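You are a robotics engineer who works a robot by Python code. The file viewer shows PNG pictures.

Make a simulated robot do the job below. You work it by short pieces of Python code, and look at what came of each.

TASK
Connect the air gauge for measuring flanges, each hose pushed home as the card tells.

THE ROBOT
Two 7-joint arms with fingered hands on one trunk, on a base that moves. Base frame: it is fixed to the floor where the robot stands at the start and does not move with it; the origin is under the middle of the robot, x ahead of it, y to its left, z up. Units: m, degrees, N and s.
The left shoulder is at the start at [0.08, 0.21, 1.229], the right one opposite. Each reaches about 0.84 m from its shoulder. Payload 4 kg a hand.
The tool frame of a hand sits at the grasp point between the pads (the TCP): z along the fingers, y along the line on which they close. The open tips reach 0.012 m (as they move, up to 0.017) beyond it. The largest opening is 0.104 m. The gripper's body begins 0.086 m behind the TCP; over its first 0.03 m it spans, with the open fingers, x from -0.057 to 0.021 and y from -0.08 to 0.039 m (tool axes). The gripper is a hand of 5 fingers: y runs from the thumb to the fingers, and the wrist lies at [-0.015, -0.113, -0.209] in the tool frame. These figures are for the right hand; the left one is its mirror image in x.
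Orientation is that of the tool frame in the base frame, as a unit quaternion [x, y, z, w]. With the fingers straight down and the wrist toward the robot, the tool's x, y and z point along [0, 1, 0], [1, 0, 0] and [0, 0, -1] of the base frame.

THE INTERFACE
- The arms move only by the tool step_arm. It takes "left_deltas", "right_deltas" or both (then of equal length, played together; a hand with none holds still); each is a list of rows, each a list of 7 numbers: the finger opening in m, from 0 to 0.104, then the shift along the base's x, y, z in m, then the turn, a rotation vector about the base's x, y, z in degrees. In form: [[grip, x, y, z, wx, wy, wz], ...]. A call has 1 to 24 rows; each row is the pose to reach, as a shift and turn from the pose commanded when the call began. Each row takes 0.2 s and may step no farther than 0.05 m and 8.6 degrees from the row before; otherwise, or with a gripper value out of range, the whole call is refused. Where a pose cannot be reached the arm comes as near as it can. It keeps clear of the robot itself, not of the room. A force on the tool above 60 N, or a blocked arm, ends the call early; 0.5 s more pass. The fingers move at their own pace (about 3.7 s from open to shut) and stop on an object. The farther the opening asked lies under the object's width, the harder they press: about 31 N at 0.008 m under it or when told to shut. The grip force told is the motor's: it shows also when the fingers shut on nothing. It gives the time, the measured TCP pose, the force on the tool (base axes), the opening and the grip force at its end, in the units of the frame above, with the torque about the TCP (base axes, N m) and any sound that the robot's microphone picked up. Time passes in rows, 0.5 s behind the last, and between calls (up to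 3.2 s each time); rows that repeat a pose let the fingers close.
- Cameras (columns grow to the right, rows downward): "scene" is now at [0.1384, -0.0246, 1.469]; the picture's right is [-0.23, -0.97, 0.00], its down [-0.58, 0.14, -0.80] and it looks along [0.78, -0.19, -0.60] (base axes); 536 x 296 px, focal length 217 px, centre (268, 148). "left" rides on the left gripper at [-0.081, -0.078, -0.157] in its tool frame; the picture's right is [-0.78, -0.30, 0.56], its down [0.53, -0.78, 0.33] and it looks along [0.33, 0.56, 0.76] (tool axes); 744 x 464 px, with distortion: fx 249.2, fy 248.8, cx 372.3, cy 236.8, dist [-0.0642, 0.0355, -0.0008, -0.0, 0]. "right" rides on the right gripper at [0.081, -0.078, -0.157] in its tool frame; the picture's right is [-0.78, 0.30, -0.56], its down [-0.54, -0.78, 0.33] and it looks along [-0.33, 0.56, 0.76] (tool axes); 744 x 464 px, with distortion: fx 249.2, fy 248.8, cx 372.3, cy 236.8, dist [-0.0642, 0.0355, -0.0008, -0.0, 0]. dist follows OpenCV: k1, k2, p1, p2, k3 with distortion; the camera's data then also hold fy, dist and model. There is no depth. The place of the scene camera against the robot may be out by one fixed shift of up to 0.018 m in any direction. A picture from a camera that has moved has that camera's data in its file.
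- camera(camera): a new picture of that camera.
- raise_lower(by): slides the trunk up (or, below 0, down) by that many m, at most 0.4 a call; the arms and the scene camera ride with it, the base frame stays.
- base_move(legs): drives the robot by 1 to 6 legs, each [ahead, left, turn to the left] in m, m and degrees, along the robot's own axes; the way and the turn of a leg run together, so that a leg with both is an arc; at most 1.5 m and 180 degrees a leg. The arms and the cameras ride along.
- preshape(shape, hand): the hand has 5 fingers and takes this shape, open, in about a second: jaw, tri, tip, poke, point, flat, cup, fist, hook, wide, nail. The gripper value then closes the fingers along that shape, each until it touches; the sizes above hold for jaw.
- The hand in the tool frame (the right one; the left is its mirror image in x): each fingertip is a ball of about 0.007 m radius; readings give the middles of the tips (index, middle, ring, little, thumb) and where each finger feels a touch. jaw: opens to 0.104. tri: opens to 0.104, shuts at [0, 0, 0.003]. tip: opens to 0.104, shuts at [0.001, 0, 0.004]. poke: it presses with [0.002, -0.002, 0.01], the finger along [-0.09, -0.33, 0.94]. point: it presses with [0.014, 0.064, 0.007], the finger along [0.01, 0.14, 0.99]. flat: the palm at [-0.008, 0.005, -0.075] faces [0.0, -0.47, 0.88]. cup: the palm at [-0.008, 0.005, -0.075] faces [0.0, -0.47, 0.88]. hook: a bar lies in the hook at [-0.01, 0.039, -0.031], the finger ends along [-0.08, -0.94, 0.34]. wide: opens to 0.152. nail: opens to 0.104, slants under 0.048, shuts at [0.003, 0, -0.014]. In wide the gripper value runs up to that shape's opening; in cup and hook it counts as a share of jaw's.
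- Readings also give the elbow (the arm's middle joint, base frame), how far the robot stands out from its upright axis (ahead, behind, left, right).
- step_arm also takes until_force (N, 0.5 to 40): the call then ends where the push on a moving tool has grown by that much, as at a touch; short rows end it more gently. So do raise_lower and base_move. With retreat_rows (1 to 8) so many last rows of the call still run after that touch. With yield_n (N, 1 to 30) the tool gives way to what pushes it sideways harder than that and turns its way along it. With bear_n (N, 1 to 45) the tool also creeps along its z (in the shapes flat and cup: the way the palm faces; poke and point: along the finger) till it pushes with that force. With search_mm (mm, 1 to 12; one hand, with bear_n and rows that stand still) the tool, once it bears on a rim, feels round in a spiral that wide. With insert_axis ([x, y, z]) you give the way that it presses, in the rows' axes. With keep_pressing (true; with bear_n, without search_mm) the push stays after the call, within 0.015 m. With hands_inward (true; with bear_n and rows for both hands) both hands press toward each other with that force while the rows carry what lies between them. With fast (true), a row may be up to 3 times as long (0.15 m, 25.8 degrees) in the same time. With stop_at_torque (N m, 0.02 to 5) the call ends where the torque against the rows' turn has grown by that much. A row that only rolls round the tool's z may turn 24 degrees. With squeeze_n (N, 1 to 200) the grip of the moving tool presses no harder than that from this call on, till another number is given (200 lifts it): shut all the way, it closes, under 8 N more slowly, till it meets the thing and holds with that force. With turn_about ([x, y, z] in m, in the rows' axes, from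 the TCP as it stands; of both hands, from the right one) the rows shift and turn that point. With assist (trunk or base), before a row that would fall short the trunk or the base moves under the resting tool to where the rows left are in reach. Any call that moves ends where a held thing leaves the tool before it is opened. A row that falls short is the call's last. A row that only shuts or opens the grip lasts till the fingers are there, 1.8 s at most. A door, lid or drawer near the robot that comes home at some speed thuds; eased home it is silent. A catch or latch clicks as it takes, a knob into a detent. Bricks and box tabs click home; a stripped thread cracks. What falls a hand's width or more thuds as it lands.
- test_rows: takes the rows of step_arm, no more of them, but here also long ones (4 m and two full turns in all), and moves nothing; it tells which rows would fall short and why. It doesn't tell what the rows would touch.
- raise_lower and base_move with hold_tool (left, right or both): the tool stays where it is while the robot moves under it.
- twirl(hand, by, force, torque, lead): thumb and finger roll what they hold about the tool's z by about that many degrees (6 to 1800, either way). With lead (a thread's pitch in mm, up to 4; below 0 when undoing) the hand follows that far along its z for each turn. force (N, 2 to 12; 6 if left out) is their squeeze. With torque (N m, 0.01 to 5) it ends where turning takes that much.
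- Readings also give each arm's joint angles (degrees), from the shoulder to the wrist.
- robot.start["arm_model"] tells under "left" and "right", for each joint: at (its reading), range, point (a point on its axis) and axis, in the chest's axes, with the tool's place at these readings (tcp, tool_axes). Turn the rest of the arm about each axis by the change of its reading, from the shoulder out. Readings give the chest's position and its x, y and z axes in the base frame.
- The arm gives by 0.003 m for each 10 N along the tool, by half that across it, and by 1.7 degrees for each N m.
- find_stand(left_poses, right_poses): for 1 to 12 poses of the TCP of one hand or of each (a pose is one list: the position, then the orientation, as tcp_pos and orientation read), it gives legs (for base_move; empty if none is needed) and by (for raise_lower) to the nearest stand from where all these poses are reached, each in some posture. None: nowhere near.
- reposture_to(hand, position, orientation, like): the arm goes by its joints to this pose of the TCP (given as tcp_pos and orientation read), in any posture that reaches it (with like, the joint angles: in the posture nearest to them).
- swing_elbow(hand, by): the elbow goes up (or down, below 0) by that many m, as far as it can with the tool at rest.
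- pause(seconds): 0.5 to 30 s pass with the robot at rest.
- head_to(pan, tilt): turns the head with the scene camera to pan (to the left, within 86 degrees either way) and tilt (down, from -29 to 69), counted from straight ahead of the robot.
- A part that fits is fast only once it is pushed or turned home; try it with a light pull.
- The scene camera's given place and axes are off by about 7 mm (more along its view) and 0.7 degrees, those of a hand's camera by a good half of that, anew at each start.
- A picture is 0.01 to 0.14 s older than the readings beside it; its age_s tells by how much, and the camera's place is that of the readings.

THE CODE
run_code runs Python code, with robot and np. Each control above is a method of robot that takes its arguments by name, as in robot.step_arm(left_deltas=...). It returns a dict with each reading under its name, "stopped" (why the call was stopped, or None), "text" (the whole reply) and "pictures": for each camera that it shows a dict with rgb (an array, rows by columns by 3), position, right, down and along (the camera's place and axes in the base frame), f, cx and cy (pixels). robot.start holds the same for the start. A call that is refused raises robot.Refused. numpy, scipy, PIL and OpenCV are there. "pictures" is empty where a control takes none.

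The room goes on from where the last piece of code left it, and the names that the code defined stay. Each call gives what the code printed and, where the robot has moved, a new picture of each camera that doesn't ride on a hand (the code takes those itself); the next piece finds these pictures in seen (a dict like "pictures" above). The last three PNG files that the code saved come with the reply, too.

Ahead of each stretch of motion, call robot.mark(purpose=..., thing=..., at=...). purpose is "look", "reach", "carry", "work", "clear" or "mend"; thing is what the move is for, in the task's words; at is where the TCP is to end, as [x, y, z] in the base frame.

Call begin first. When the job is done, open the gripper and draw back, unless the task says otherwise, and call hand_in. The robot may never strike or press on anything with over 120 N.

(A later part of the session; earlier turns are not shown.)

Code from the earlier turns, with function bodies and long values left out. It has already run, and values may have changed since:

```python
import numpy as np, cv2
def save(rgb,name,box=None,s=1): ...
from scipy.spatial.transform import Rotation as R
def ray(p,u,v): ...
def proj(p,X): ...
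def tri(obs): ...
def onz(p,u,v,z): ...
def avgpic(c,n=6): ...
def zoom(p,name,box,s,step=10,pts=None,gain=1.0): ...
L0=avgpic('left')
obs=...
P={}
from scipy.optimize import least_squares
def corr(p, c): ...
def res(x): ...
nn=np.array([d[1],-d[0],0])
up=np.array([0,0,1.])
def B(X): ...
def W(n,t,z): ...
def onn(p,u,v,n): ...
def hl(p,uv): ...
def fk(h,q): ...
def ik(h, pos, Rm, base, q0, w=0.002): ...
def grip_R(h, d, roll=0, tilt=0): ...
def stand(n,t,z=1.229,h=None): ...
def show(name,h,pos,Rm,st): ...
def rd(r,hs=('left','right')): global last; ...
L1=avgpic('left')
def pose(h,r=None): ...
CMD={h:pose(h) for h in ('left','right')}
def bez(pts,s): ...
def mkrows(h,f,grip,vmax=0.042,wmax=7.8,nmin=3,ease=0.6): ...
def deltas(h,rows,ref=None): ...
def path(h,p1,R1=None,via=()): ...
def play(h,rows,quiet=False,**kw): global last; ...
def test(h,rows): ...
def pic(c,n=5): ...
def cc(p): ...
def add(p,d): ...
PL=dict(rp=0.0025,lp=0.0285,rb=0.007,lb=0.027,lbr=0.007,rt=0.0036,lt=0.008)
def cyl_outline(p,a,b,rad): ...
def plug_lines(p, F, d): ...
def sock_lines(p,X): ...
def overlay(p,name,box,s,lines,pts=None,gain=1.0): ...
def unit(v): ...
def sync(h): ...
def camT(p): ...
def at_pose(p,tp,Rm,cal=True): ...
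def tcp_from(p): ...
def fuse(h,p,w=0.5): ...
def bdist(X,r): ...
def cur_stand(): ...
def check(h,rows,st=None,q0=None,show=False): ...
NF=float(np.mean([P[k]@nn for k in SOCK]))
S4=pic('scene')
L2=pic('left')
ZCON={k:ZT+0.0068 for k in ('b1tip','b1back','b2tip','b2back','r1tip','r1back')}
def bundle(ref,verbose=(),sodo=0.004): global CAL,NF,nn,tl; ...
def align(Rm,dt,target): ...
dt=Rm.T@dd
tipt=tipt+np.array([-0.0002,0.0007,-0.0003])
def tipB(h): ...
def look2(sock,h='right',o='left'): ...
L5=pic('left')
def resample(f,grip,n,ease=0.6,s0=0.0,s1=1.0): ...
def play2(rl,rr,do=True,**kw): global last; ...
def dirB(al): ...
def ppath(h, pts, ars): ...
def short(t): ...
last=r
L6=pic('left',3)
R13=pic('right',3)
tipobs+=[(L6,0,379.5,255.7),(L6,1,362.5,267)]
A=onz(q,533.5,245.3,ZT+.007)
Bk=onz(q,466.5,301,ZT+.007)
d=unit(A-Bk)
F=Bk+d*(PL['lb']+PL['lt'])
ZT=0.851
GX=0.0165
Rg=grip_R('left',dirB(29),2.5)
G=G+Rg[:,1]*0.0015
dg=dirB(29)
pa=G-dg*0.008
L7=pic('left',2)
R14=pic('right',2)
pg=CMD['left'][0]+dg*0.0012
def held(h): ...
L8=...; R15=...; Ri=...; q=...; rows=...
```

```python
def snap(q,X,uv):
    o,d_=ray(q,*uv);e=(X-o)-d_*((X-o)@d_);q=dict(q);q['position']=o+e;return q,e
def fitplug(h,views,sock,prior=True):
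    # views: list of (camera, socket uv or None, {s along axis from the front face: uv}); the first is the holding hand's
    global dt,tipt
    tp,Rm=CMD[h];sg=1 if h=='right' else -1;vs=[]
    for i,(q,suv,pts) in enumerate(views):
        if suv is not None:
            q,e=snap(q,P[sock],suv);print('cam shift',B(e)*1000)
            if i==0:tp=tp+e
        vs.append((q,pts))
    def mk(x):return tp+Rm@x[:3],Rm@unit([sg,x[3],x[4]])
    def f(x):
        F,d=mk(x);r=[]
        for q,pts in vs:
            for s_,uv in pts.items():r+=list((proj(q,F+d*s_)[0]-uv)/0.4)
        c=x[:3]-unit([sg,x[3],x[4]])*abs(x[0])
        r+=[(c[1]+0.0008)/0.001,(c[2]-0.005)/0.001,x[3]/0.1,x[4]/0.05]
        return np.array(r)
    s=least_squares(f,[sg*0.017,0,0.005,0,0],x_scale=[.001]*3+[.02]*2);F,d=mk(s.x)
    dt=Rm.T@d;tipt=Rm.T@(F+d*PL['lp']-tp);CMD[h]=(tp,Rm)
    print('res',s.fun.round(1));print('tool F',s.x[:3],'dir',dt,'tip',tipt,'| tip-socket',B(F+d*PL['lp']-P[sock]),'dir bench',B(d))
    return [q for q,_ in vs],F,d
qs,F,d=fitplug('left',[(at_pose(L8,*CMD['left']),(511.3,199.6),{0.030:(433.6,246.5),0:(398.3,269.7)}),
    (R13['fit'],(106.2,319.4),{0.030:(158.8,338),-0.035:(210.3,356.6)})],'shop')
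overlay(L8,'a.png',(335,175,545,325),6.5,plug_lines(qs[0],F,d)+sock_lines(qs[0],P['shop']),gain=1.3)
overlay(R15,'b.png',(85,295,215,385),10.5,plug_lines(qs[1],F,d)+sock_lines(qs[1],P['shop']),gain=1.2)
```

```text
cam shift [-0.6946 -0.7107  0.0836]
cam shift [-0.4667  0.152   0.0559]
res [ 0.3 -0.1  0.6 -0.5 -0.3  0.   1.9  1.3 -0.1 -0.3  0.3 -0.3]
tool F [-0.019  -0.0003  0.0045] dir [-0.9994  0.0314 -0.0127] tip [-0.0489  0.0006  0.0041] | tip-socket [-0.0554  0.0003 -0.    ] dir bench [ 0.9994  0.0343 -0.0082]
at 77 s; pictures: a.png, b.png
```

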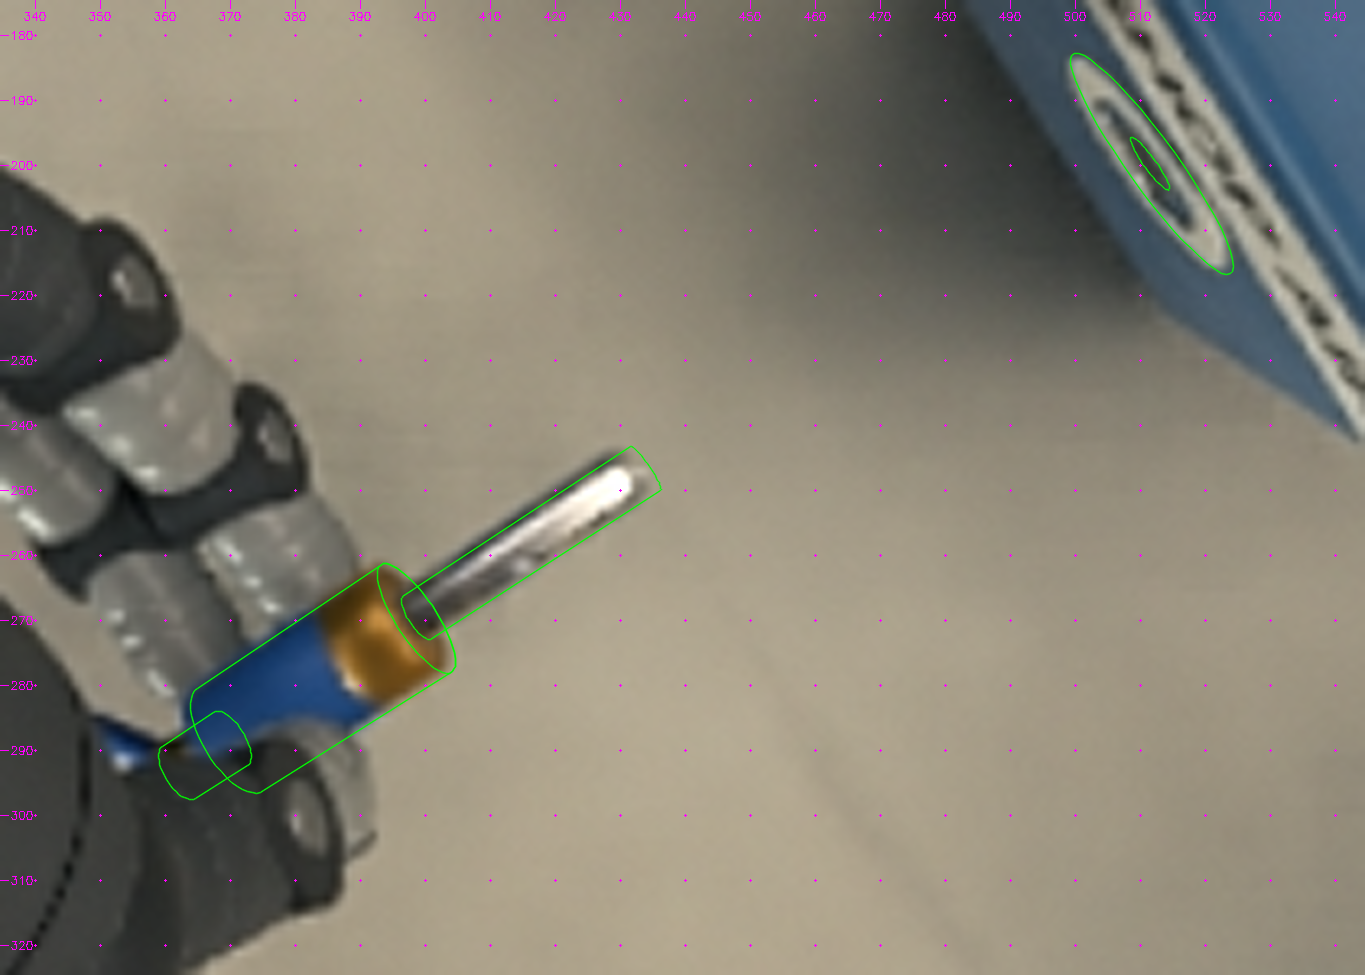

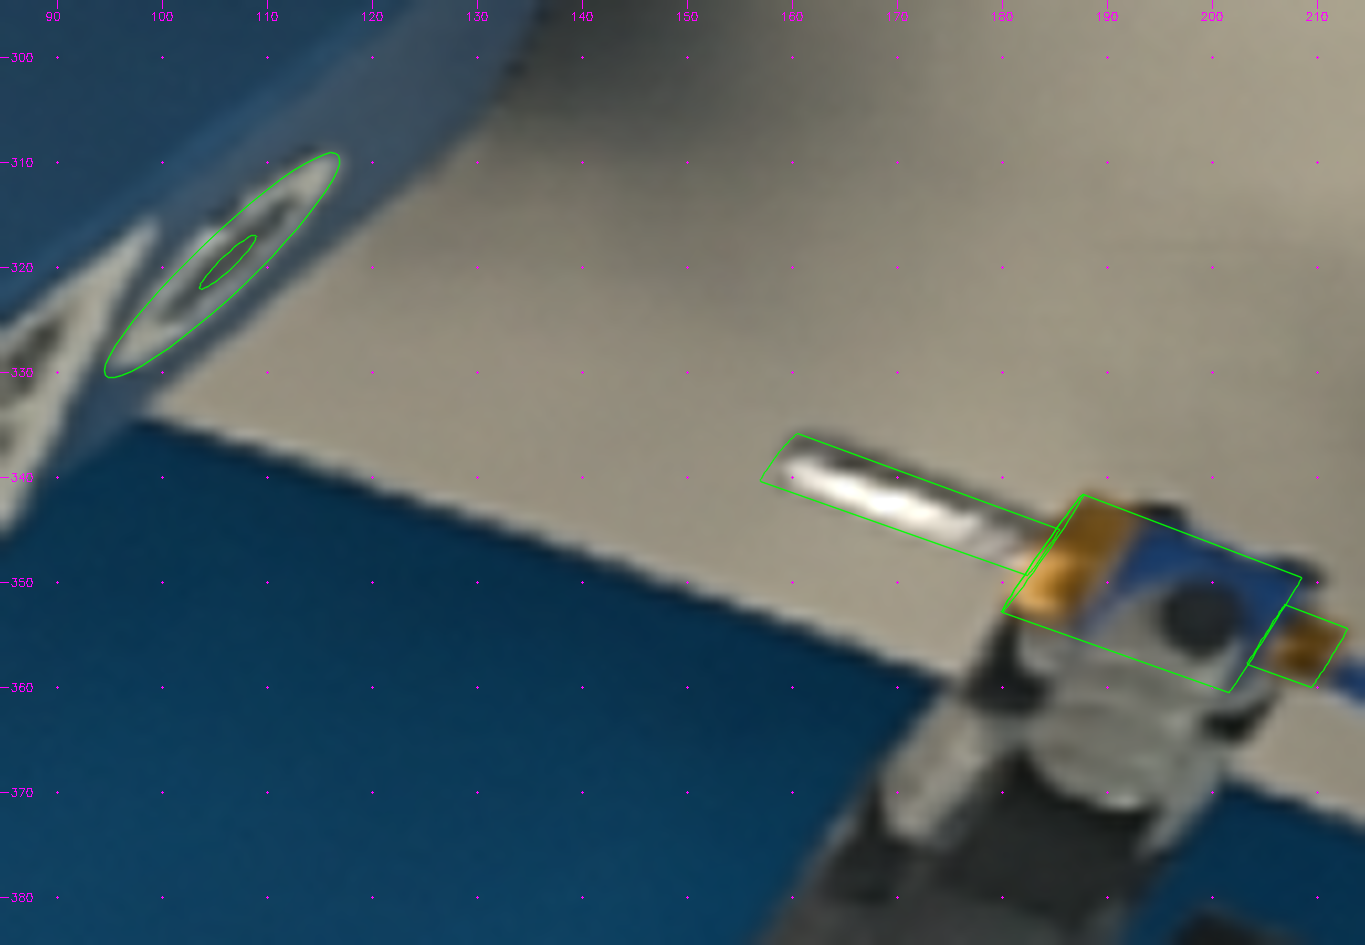

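```python
def insert(h,sock,uf=5,frac=0.6,end=0.031):
    global Ri
    tp,Rm=CMD[h];Ra=align(Rm,dt,nn);Ri=R.from_rotvec(R.from_matrix(Ra@Rm.T).as_rotvec()*frac).as_matrix()@Rm
    at=lambda s:P[sock]+s*nn-Ri@tipt
    s0=(tp+Rm@tipt-P[sock])@nn
    rows=mkrows(h,path(h,at(-0.012),Ri),0.0,vmax=0.02,nmin=2,ease=0) if s0<-0.014 else []
    rows+=[(0.0,at(s),Ri) for s in (-0.007,-0.004,-0.001,0.002,0.005,0.008,0.012,0.016,0.020,0.024,0.028,0.031) if s>s0+0.001 and s<=end]
    r=play(h,rows,until_force=uf)
    s=(pose(h)[0]-at(0))@nn
    if r['stopped']:CMD[h]=(at(s),Ri)
    print('tip rel socket',tipB(h)-B(P[sock]));return r
robot.mark(purpose='work',thing='blue hose into SHOP AIR',at=[float(v) for v in P['shop']+0.03*nn-CMD['left'][1]@tipt])
r=insert('left','shop')
R16=pic('right',2);L9=pic('left',1)
overlay(R16,'b.png',(70,285,200,385),10,[],gain=1.5)
overlay(L9,'a.png',(324,215,474,330),9,[],gain=1.3)
```

```text
stopped: stopped in row 13 (left hand): the force on the tool changed by as much as was asked; the commanded pose now lies on the row's line, as far along as the tool got
time: 80.9
left_tcp_pos: [1.0362, 0.4512, 0.897]
left_orientation: [0.113, 0.925, -0.36, -0.038]
left_force: [-1.5, 0.7, 0.9]
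left_torque: [-0.04, 0.02, 0.01]
left_opening: 0.0093
left_gripper_force: 11.5
left_shape: tri
left_fingertips: [[-0.008, 0.0111, 0.0038], [0.008, 0.0112, 0.0048], [0.025, -0.0052, -0.0647], [0.0369, -0.0048, -0.0712], [0.0007, -0.0119, 0.0019]]
left_touch: [[-0.0085, 0.0064, 0.005], [0.0091, 0.0058, 0.0053], -, -, [0.0016, -0.008, 0.0046]]
left_joint angles: [34.1, 71.4, -93.3, 68.7, 78.5, -77.7, 112.5]
left_elbow: [0.8044, 0.7039, 1.1752]
left joints allow a turn about the tool's z of: [170.0, -60.0]
trunk travel left (down, up): [-0.643, 0.197]
robot x, y, heading: [0.4974, 0.3236, -0.7]
stands out: [0.583, 0.27, 0.455, 0.338]
chest position: [0.4989, 0.3223, 1.2679]
chest axes: [[0.9999, -0.0122, -0.0021], [0.0122, 0.9999, -0.0002], [0.0021, 0.0002, 1.0]]
head pan, tilt: [-13.4, 36.6]
stopped in row 13 (left hand): the force on the tool changed by as much as was asked; the commanded pose now lies on the row's line, as far along as the tool got
bench tcp [0.9165 0.6613 0.897 ] err to cmd [0. 0. 0.] [0. 0. 0.] F bench [-1.6146  0.3648  0.9   ]
tip rel socket [ 0.0132  0.0019 -0.0016]
at 81 s; pictures: scene, b.png, a.png
```

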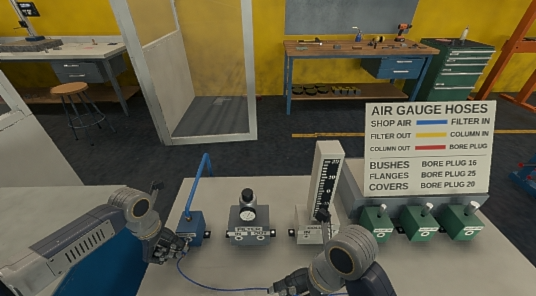

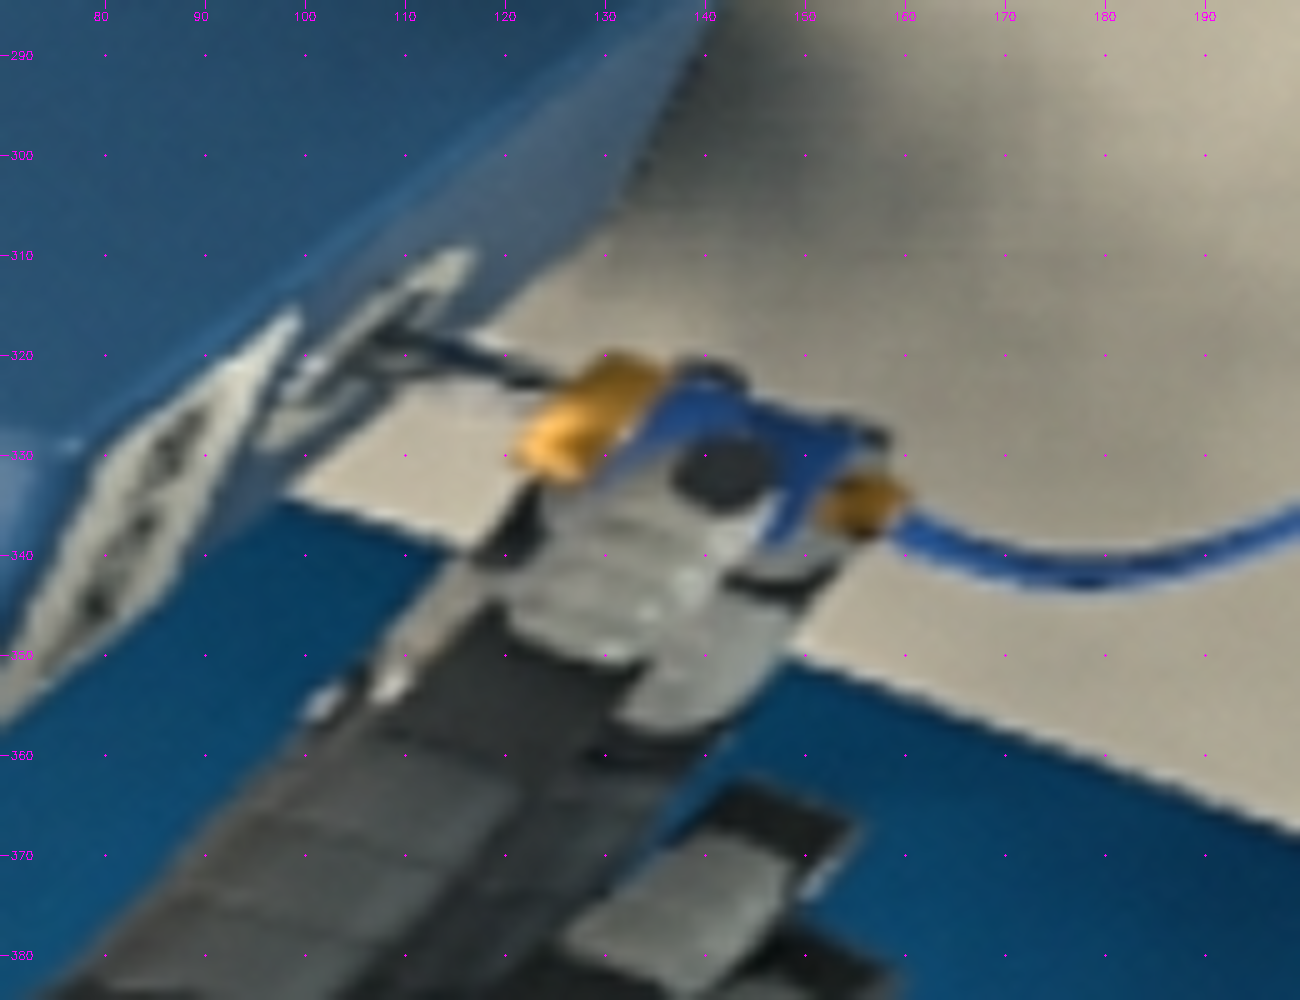

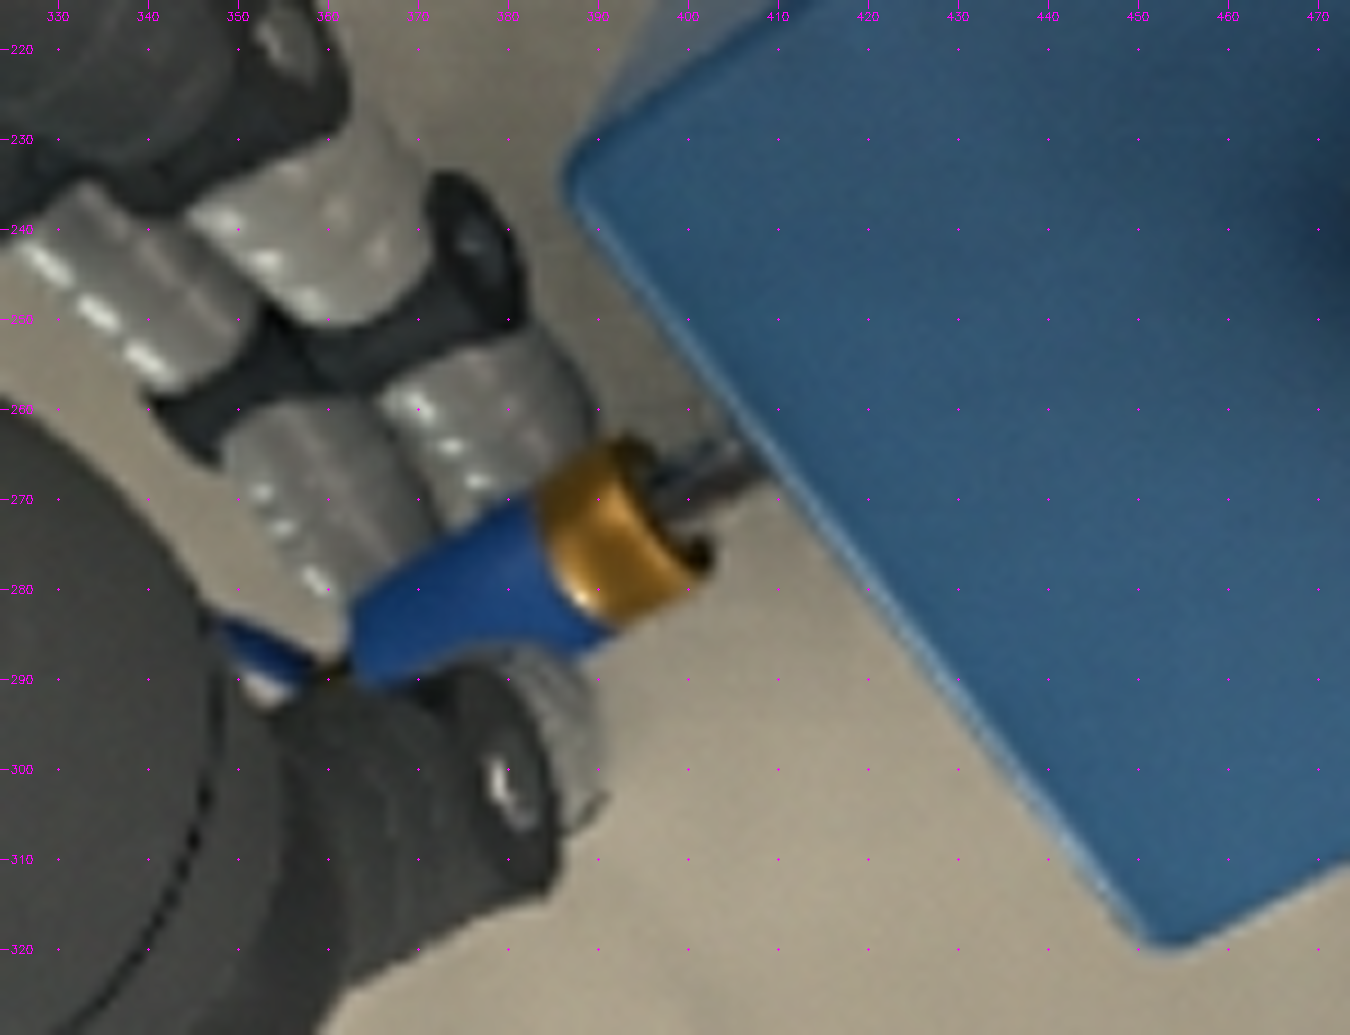

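```python
def push(h,sock,end,uf,step=0.0025,**kw):
    p0,Rm=CMD[h];s0=(p0+Rm@tipt-P[sock])@nn;n=max(2,int(np.ceil(abs(end-s0)/step)))
    r=play(h,[(0.0,p0+nn*(end-s0)*(i+1)/n,Rm) for i in range(n)],until_force=uf,**kw)
    if r['stopped']:CMD[h]=(p0+nn*((pose(h)[0]-p0)@nn),Rm)
    print('tip rel socket',tipB(h)-B(P[sock]));return r
r=push('left','shop',0.035,14)
R16=pic('right',2);L9=pic('left',1)
overlay(R16,'b.png',(70,285,200,385),10,plug_lines(qs[1],P['shop'],nn),gain=1.5)
overlay(L9,'a.png',(324,215,474,330),9,[],gain=1.3)
```

```text
stopped: None
time: 83.2
left_tcp_pos: [1.0519, 0.4464, 0.8995]
left_orientation: [0.114, 0.925, -0.359, -0.043]
left_force: [-11.6, 4.3, 2.4]
left_torque: [-0.01, 0.05, -0.05]
left_opening: 0.0091
left_gripper_force: 12.2
left_shape: tri
left_fingertips: [[-0.008, 0.0111, 0.0038], [0.01, 0.01, 0.0029], [0.025, -0.0052, -0.0647], [0.0369, -0.0048, -0.0712], [0.0034, -0.0129, 0.0019]]
left_touch: [[-0.0076, 0.0064, 0.0053], [0.0093, 0.005, 0.0037], -, -, [0.0029, -0.0084, 0.004]]
left_joint angles: [30.3, 71.7, -91.6, 62.6, 79.4, -78.4, 109.6]
left_elbow: [0.8176, 0.6934, 1.1747]
left joints allow a turn about the tool's z of: [160.0, -50.0]
trunk travel left (down, up): [-0.643, 0.197]
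robot x, y, heading: [0.4973, 0.3236, -0.7]
stands out: [0.601, 0.27, 0.44, 0.339]
chest position: [0.4971, 0.3232, 1.268]
chest axes: [[0.9999, -0.0118, -0.0004], [0.0118, 0.9999, -0.0007], [0.0004, 0.0007, 1.0]]
head pan, tilt: [-13.4, 36.6]
bench tcp [0.9328 0.66   0.8995] err to cmd [-5.1434  1.9831  0.7355] [-0.0289  0.3703 -0.6829] F bench [-12.2493   1.7334   2.4   ]
tip rel socket [0.0295 0.0003 0.0004]
at 83 s; pictures: scene, b.png, a.png
```

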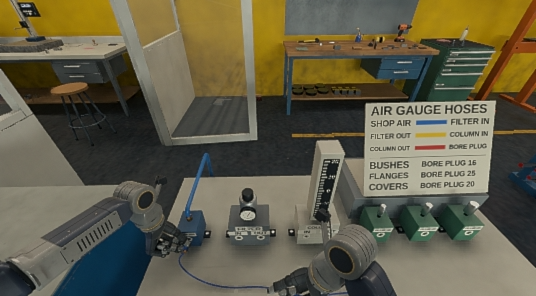

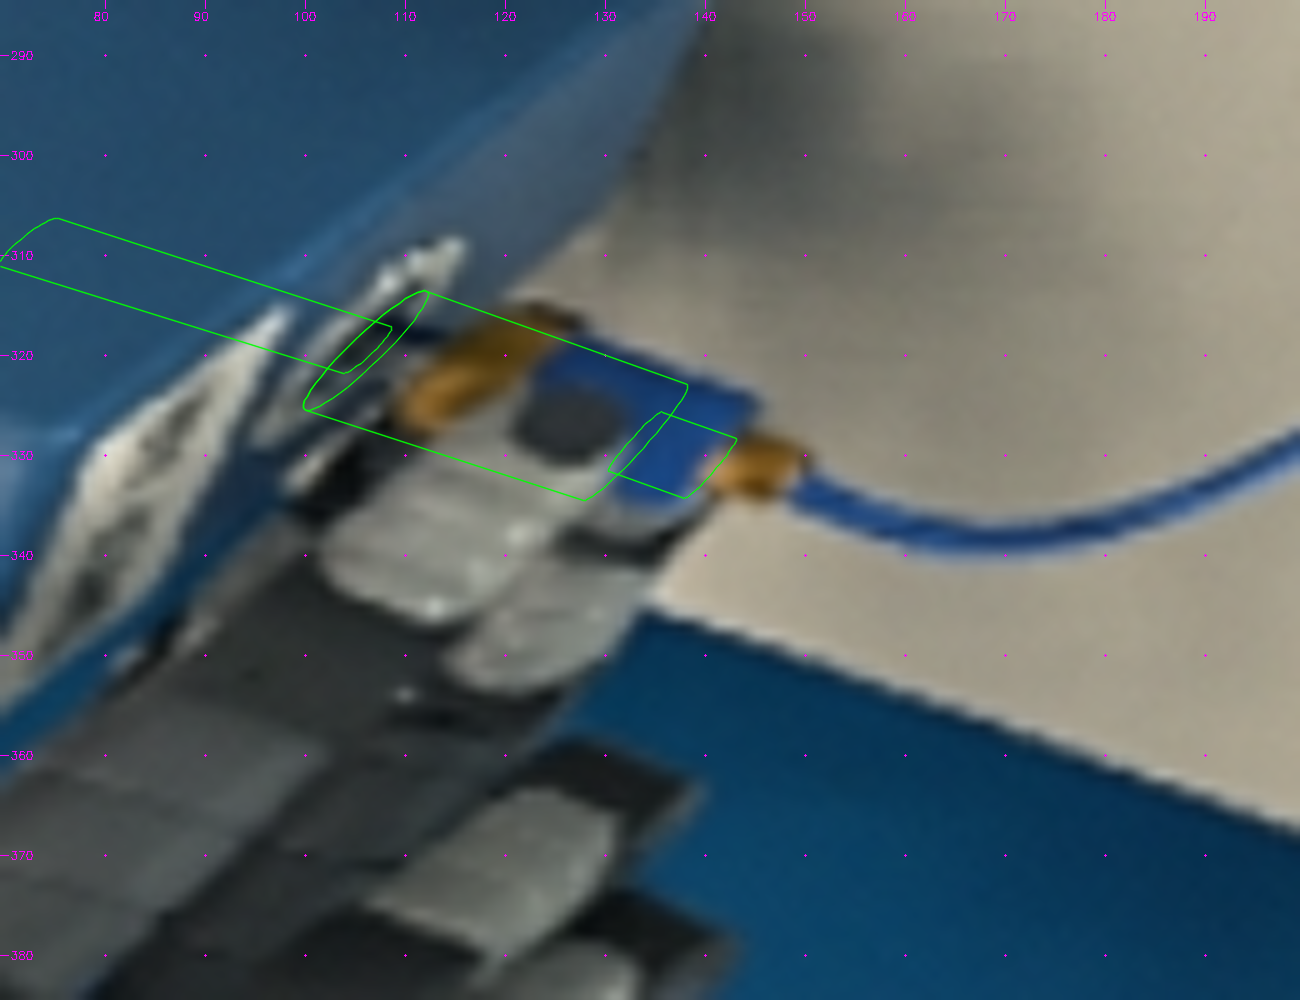

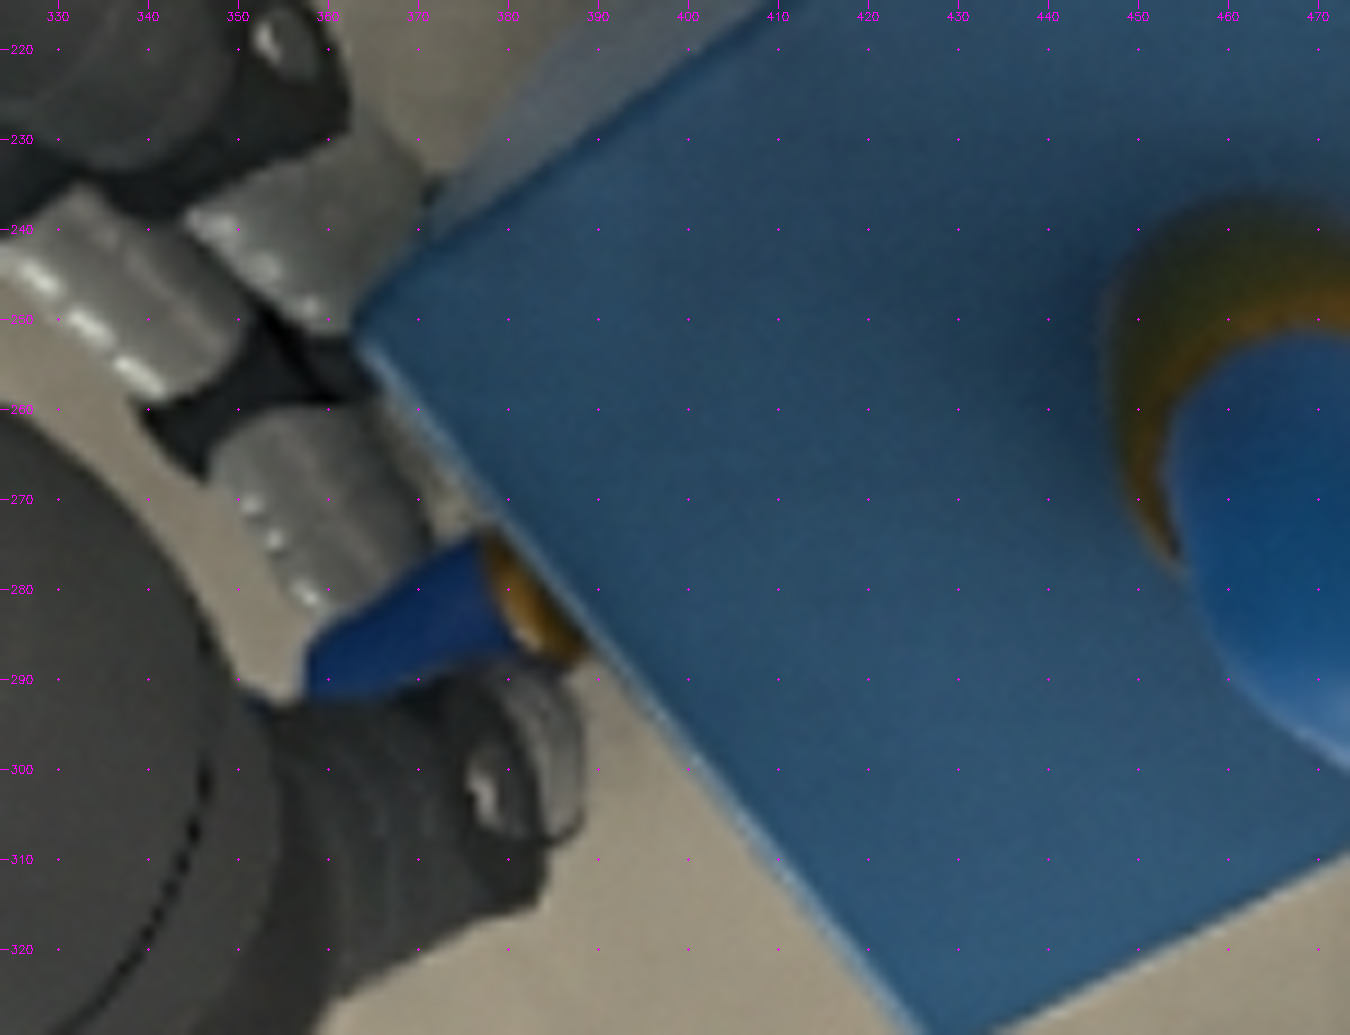

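```python
def gapfit(q,sock,suv,tail_uv):
    q,_=snap(q,P[sock],suv);ss=np.linspace(-0.005,0.03,351)
    uv=proj(q,[P[sock]-nn*(0.035+s) for s in ss]);i=np.argmin(np.linalg.norm(uv-tail_uv,axis=1));return ss[i],np.linalg.norm(uv[i]-tail_uv)
print(gapfit(R13['fit'],'shop',(105.3,318.7),(148.3,332)))
p0,Rm=CMD['left']
pb=p0+nn*((NF-0.0085-0.0235)-p0@nn)
rows=[(0.018,p0-nn*0.005,Rm),(0.018,p0-nn*0.006,Rm),(0.018,p0-nn*0.007,Rm),(0.018,(p0-nn*0.007+pb)/2,Rm),(0.018,pb,Rm),(0.018,pb,Rm),(0.0,pb,Rm),(0.0,pb,Rm)]
r=play('left',rows,squeeze_n=20)
R16=pic('right',1);L9=pic('left',1)
overlay(R16,'b.png',(70,285,200,385),10,plug_lines(qs[1],P['shop'],nn),gain=1.5)
overlay(L9,'a.png',(324,215,474,330),9,[],gain=1.3)
```

```text
(np.float64(0.008799999999999999), np.float64(1.5988300750527427))
stopped: None
time: 86.4
left_tcp_pos: [1.0387, 0.4499, 0.8977]
left_orientation: [0.114, 0.926, -0.359, -0.038]
left_force: [-0.4, -1.2, 1.4]
left_mean force: [-0.16, 0.66, 0.09]
left_torque: [0.02, -0.02, -0.01]
left_opening: 0.008
left_gripper_force: 13.4
left_shape: tri
left_fingertips: [[-0.009, 0.0108, 0.0028], [0.0092, 0.0068, 0.0053], [0.024, -0.0075, -0.0631], [0.0357, -0.0079, -0.069], [0.0003, -0.0135, 0.0021]]
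left_touch: [[-0.0093, 0.0052, 0.0047], [0.0057, 0.0024, 0.0053], -, -, [0.0, -0.0075, 0.0039]]
left_joint angles: [33.5, 71.0, -92.3, 67.8, 77.9, -78.2, 112.0]
left_elbow: [0.8075, 0.7022, 1.1697]
left joints allow a turn about the tool's z of: [160.0, -60.0]
trunk travel left (down, up): [-0.643, 0.197]
robot x, y, heading: [0.4973, 0.3236, -0.7]
stands out: [0.587, 0.27, 0.453, 0.338]
chest position: [0.4984, 0.3235, 1.268]
chest axes: [[0.9999, -0.0121, -0.0021], [0.0121, 0.9999, -0.0002], [0.0021, 0.0001, 1.0]]
head pan, tilt: [-13.4, 36.6]
bench tcp [0.9192 0.6606 0.8977] err to cmd [-0.6512  1.6305 -1.0645] [-0.0506 -0.1647 -0.4644] F bench [-0.1355 -1.2576  1.4   ]
at 86 s; pictures: scene, b.png, a.png
```

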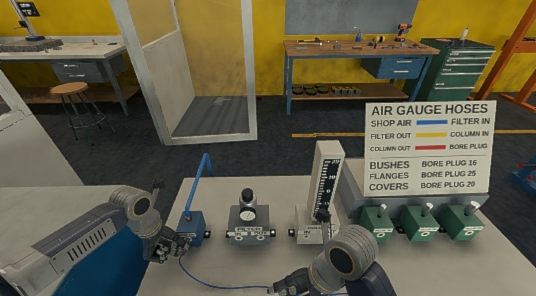

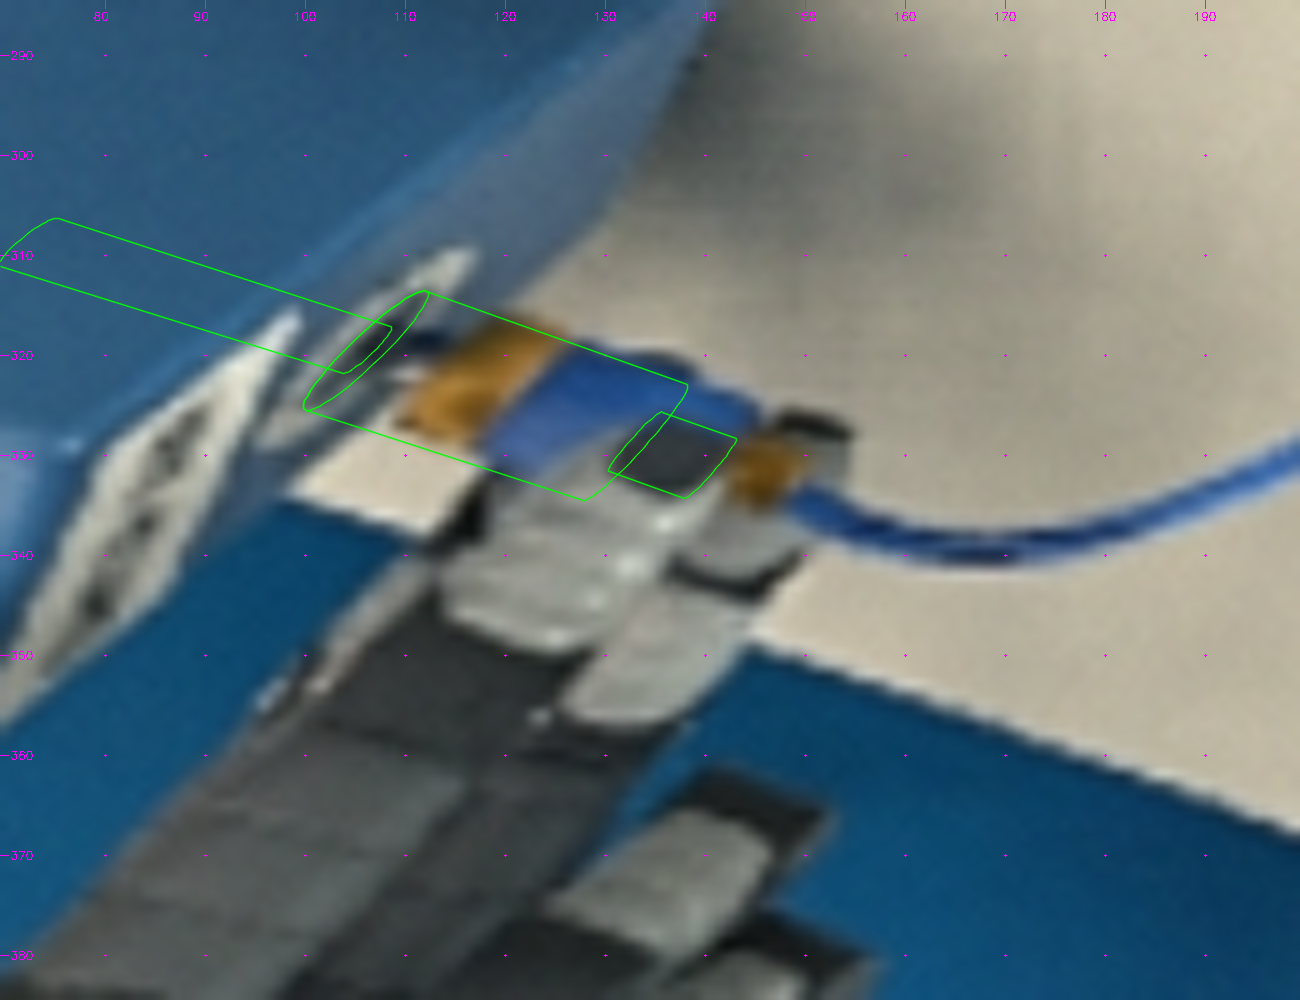

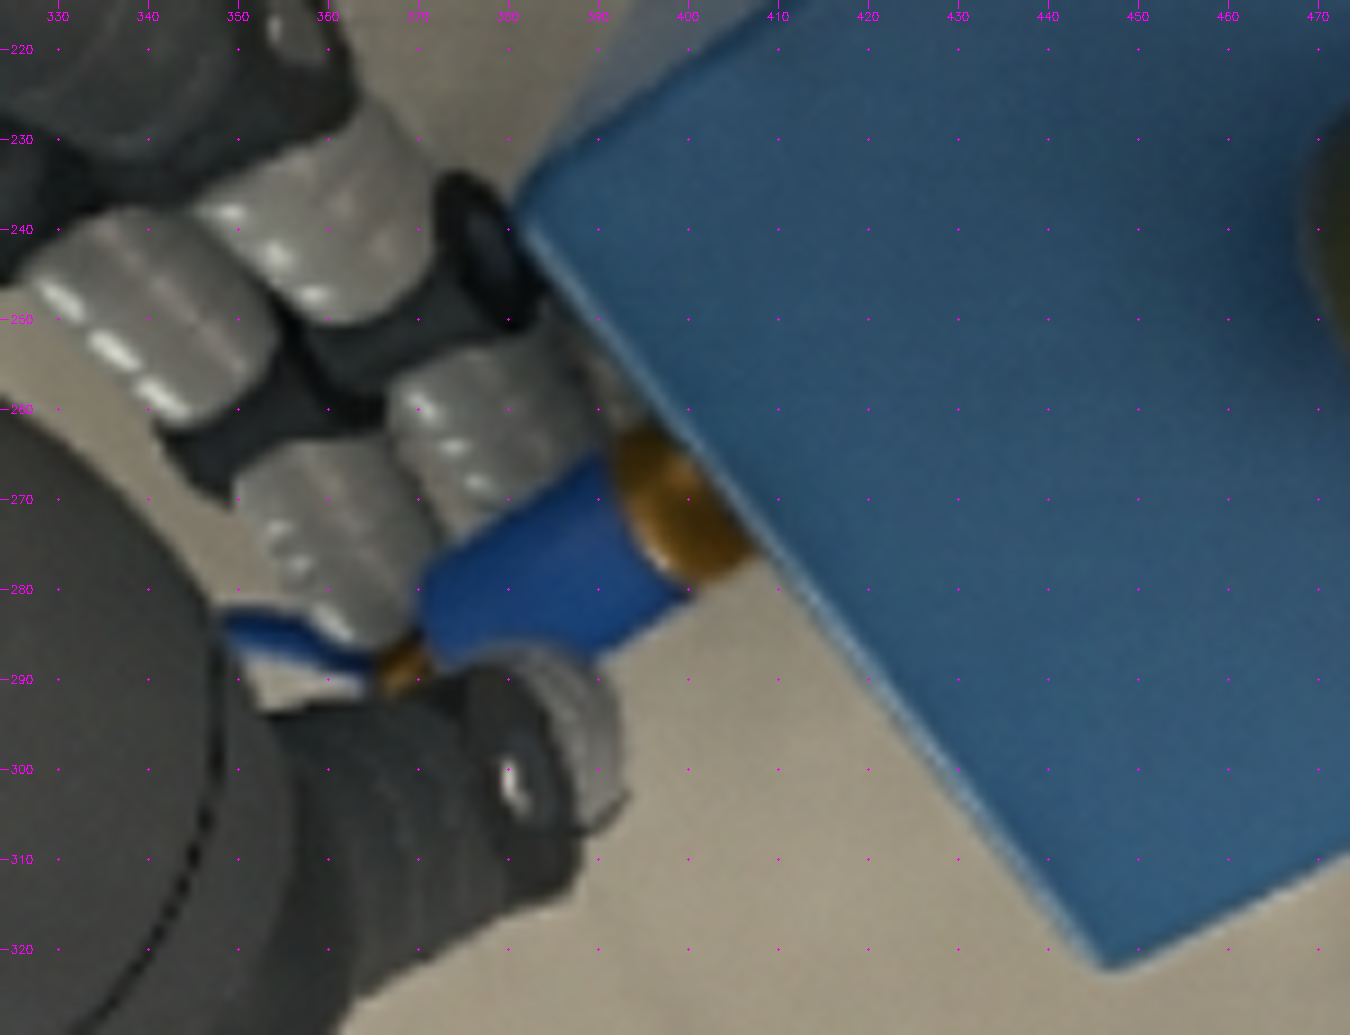

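```python
tipt=tipt+dt*0.0055
r=push('left','shop',0.043,24)
R16=pic('right',1);L9=pic('left',1)
overlay(R16,'b.png',(70,285,200,385),10,plug_lines(qs[1],P['shop'],nn),gain=1.5)
overlay(L9,'a.png',(324,215,474,330),9,[],gain=1.3)
```

```text
stopped: None
time: 88.6
left_tcp_pos: [1.0527, 0.4487, 0.8979]
left_orientation: [0.111, 0.926, -0.357, -0.045]
left_force: [-14.8, 7.0, 2.2]
left_torque: [0.01, 0.04, 0.0]
left_opening: 0.0057
left_gripper_force: 20.1
left_shape: tri
left_fingertips: [[-0.0082, 0.0092, 0.0042], [0.014, 0.0063, 0.0049], [0.0246, -0.0037, -0.0659], [0.0374, -0.0047, -0.0715], [0.0051, -0.013, 0.0024]]
left_touch: [[-0.0075, 0.0049, 0.0033], [0.0119, 0.0017, 0.0057], -, -, [0.0052, -0.0088, 0.0035]]
left_joint angles: [29.7, 72.2, -92.1, 61.7, 80.2, -78.3, 109.6]
left_elbow: [0.8224, 0.6874, 1.1787]
left joints allow a turn about the tool's z of: [160.0, -50.0]
trunk travel left (down, up): [-0.643, 0.197]
robot x, y, heading: [0.4973, 0.3236, -0.7]
stands out: [0.603, 0.27, 0.438, 0.34]
chest position: [0.4965, 0.3231, 1.2672]
chest axes: [[0.9999, -0.0117, 0.0002], [0.0117, 0.9999, -0.0011], [-0.0002, 0.0011, 1.0]]
head pan, tilt: [-13.4, 36.6]
heard: snap
bench tcp [0.9331 0.6624 0.8979] err to cmd [-6.7867  4.8152 -0.8645] [ 0.2628  0.6766 -0.4428] F bench [-15.9505   3.6907   2.2   ]
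tip rel socket [ 0.0353  0.0029 -0.0016]
at 89 s; pictures: scene, b.png, a.png
```

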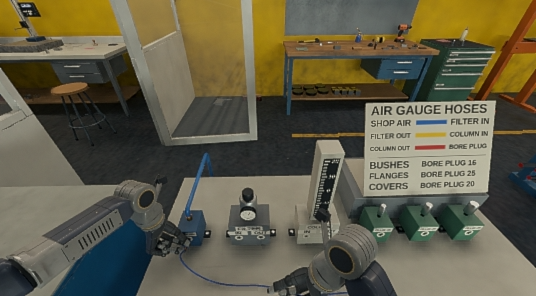

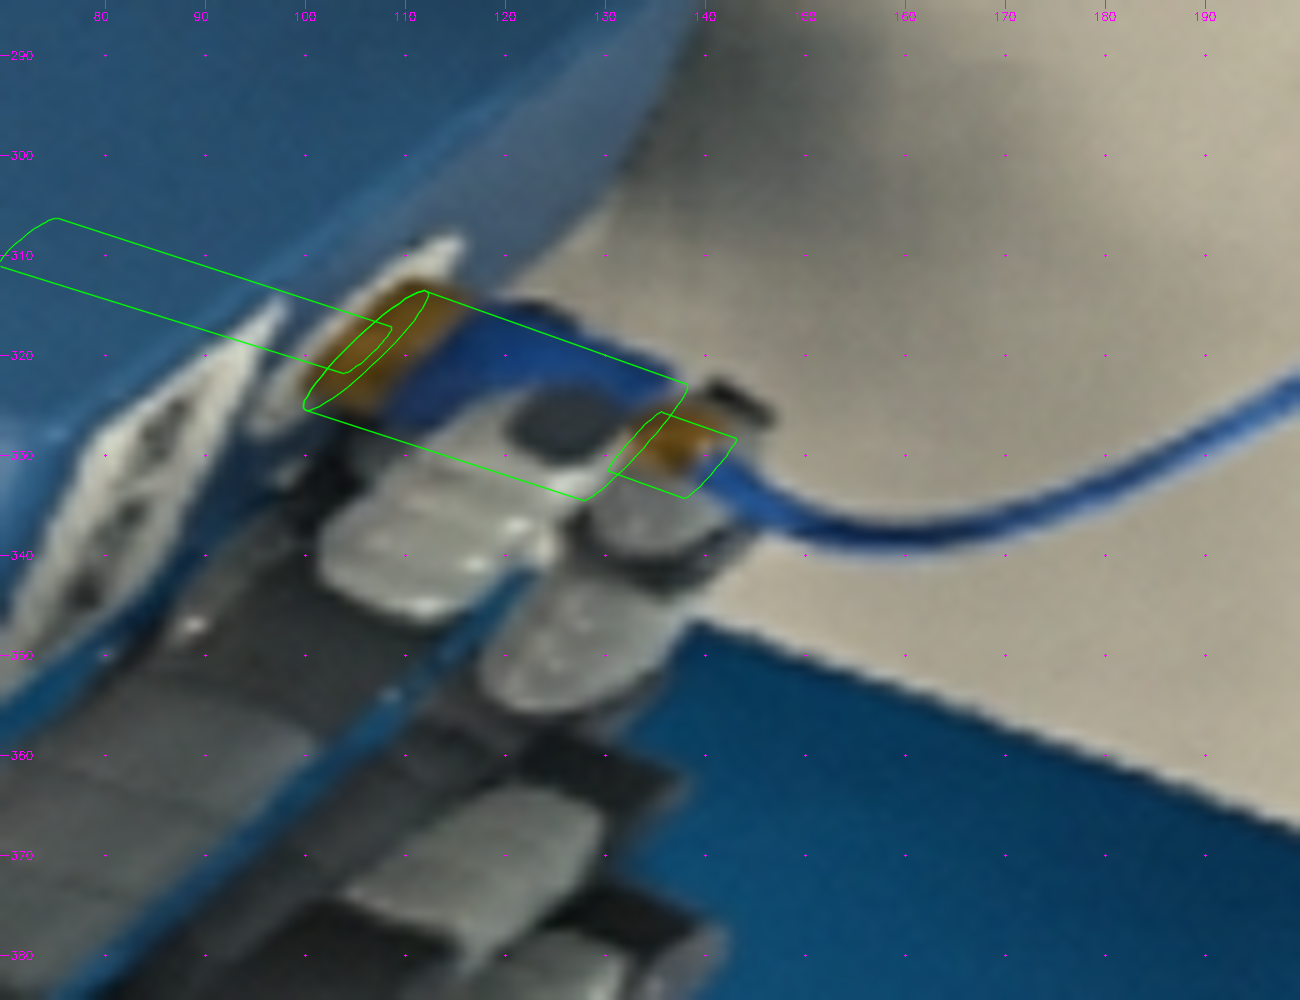

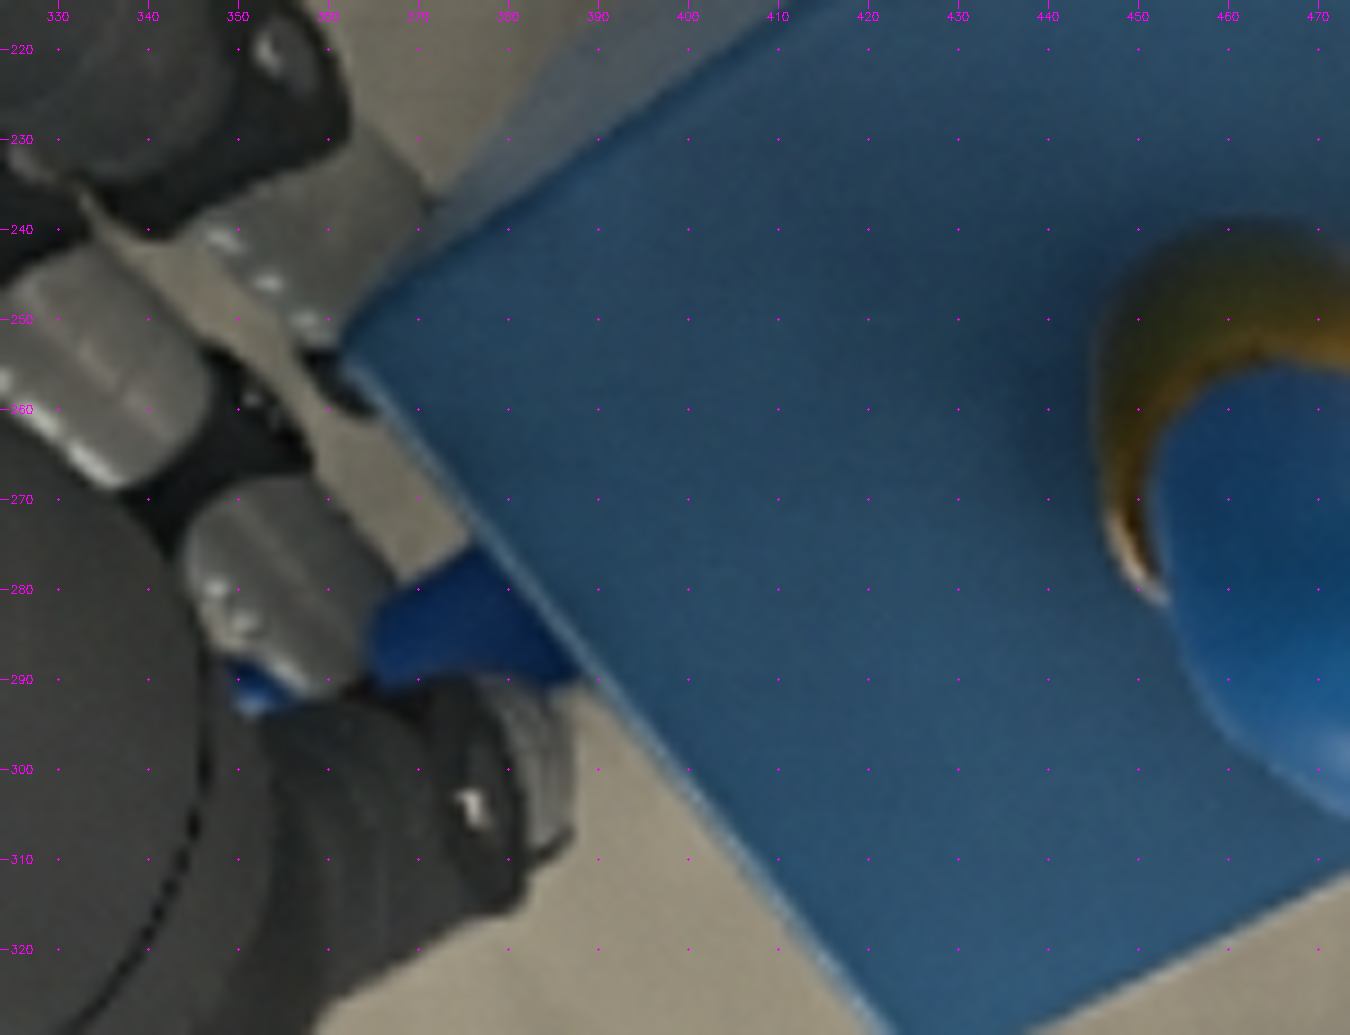

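```python
p0,Rm=CMD['left']
r=play('left',[(0.0,p0-nn*s,Rm) for s in (0.005,0.010,0.0135,0.016,0.016)],squeeze_n=13)
R16=pic('right',1)
overlay(R16,'b.png',(70,285,200,385),10,plug_lines(qs[1],P['shop'],nn),gain=1.5)
S6=pic('scene');S6['st']=2
q=cc(S4);A=onz(q,393.5,284.7,ZT+.007);Bk=onz(q,369.5,283.3,ZT+.007);print('b2 was',B(A),B(Bk))
```

```text
stopped: None
time: 90.0
left_tcp_pos: [1.0478, 0.4486, 0.8998]
left_orientation: [0.11, 0.926, -0.358, -0.036]
left_force: [6.0, 0.0, -1.4]
left_torque: [-0.01, -0.05, 0.0]
left_opening: 0.0046
left_gripper_force: 13.3
left_shape: tri
left_fingertips: [[-0.0094, 0.0105, 0.0028], [0.0087, 0.0057, 0.0039], [0.0246, -0.0037, -0.0659], [0.0374, -0.0047, -0.0715], [-0.0003, -0.0126, 0.0029]]
left_touch: [[-0.0086, 0.0062, 0.0049], [0.0081, 0.0026, 0.0061], -, -, [0.001, -0.0077, 0.0041]]
left_joint angles: [32.4, 71.9, -92.4, 66.4, 78.7, -78.0, 112.3]
left_elbow: [0.8087, 0.6986, 1.1748]
left joints allow a turn about the tool's z of: [160.0, -60.0]
trunk travel left (down, up): [-0.643, 0.197]
robot x, y, heading: [0.4975, 0.3236, -0.7]
stands out: [0.593, 0.27, 0.449, 0.338]
chest position: [0.5009, 0.3224, 1.2679]
chest axes: [[0.9999, -0.0122, -0.0036], [0.0122, 0.9999, -0.0003], [0.0036, 0.0003, 1.0]]
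head pan, tilt: [-13.4, 36.6]
bench tcp [0.9284 0.6613 0.8998] err to cmd [3.947  1.3108 1.0355] [ 0.0478 -0.2253  0.0378] F bench [ 5.8626  1.2766 -1.4   ]
b2 was [0.7853 0.0574 0.858 ] [0.7903 0.122  0.858 ]
at 90 s; pictures: scene, b.png
```

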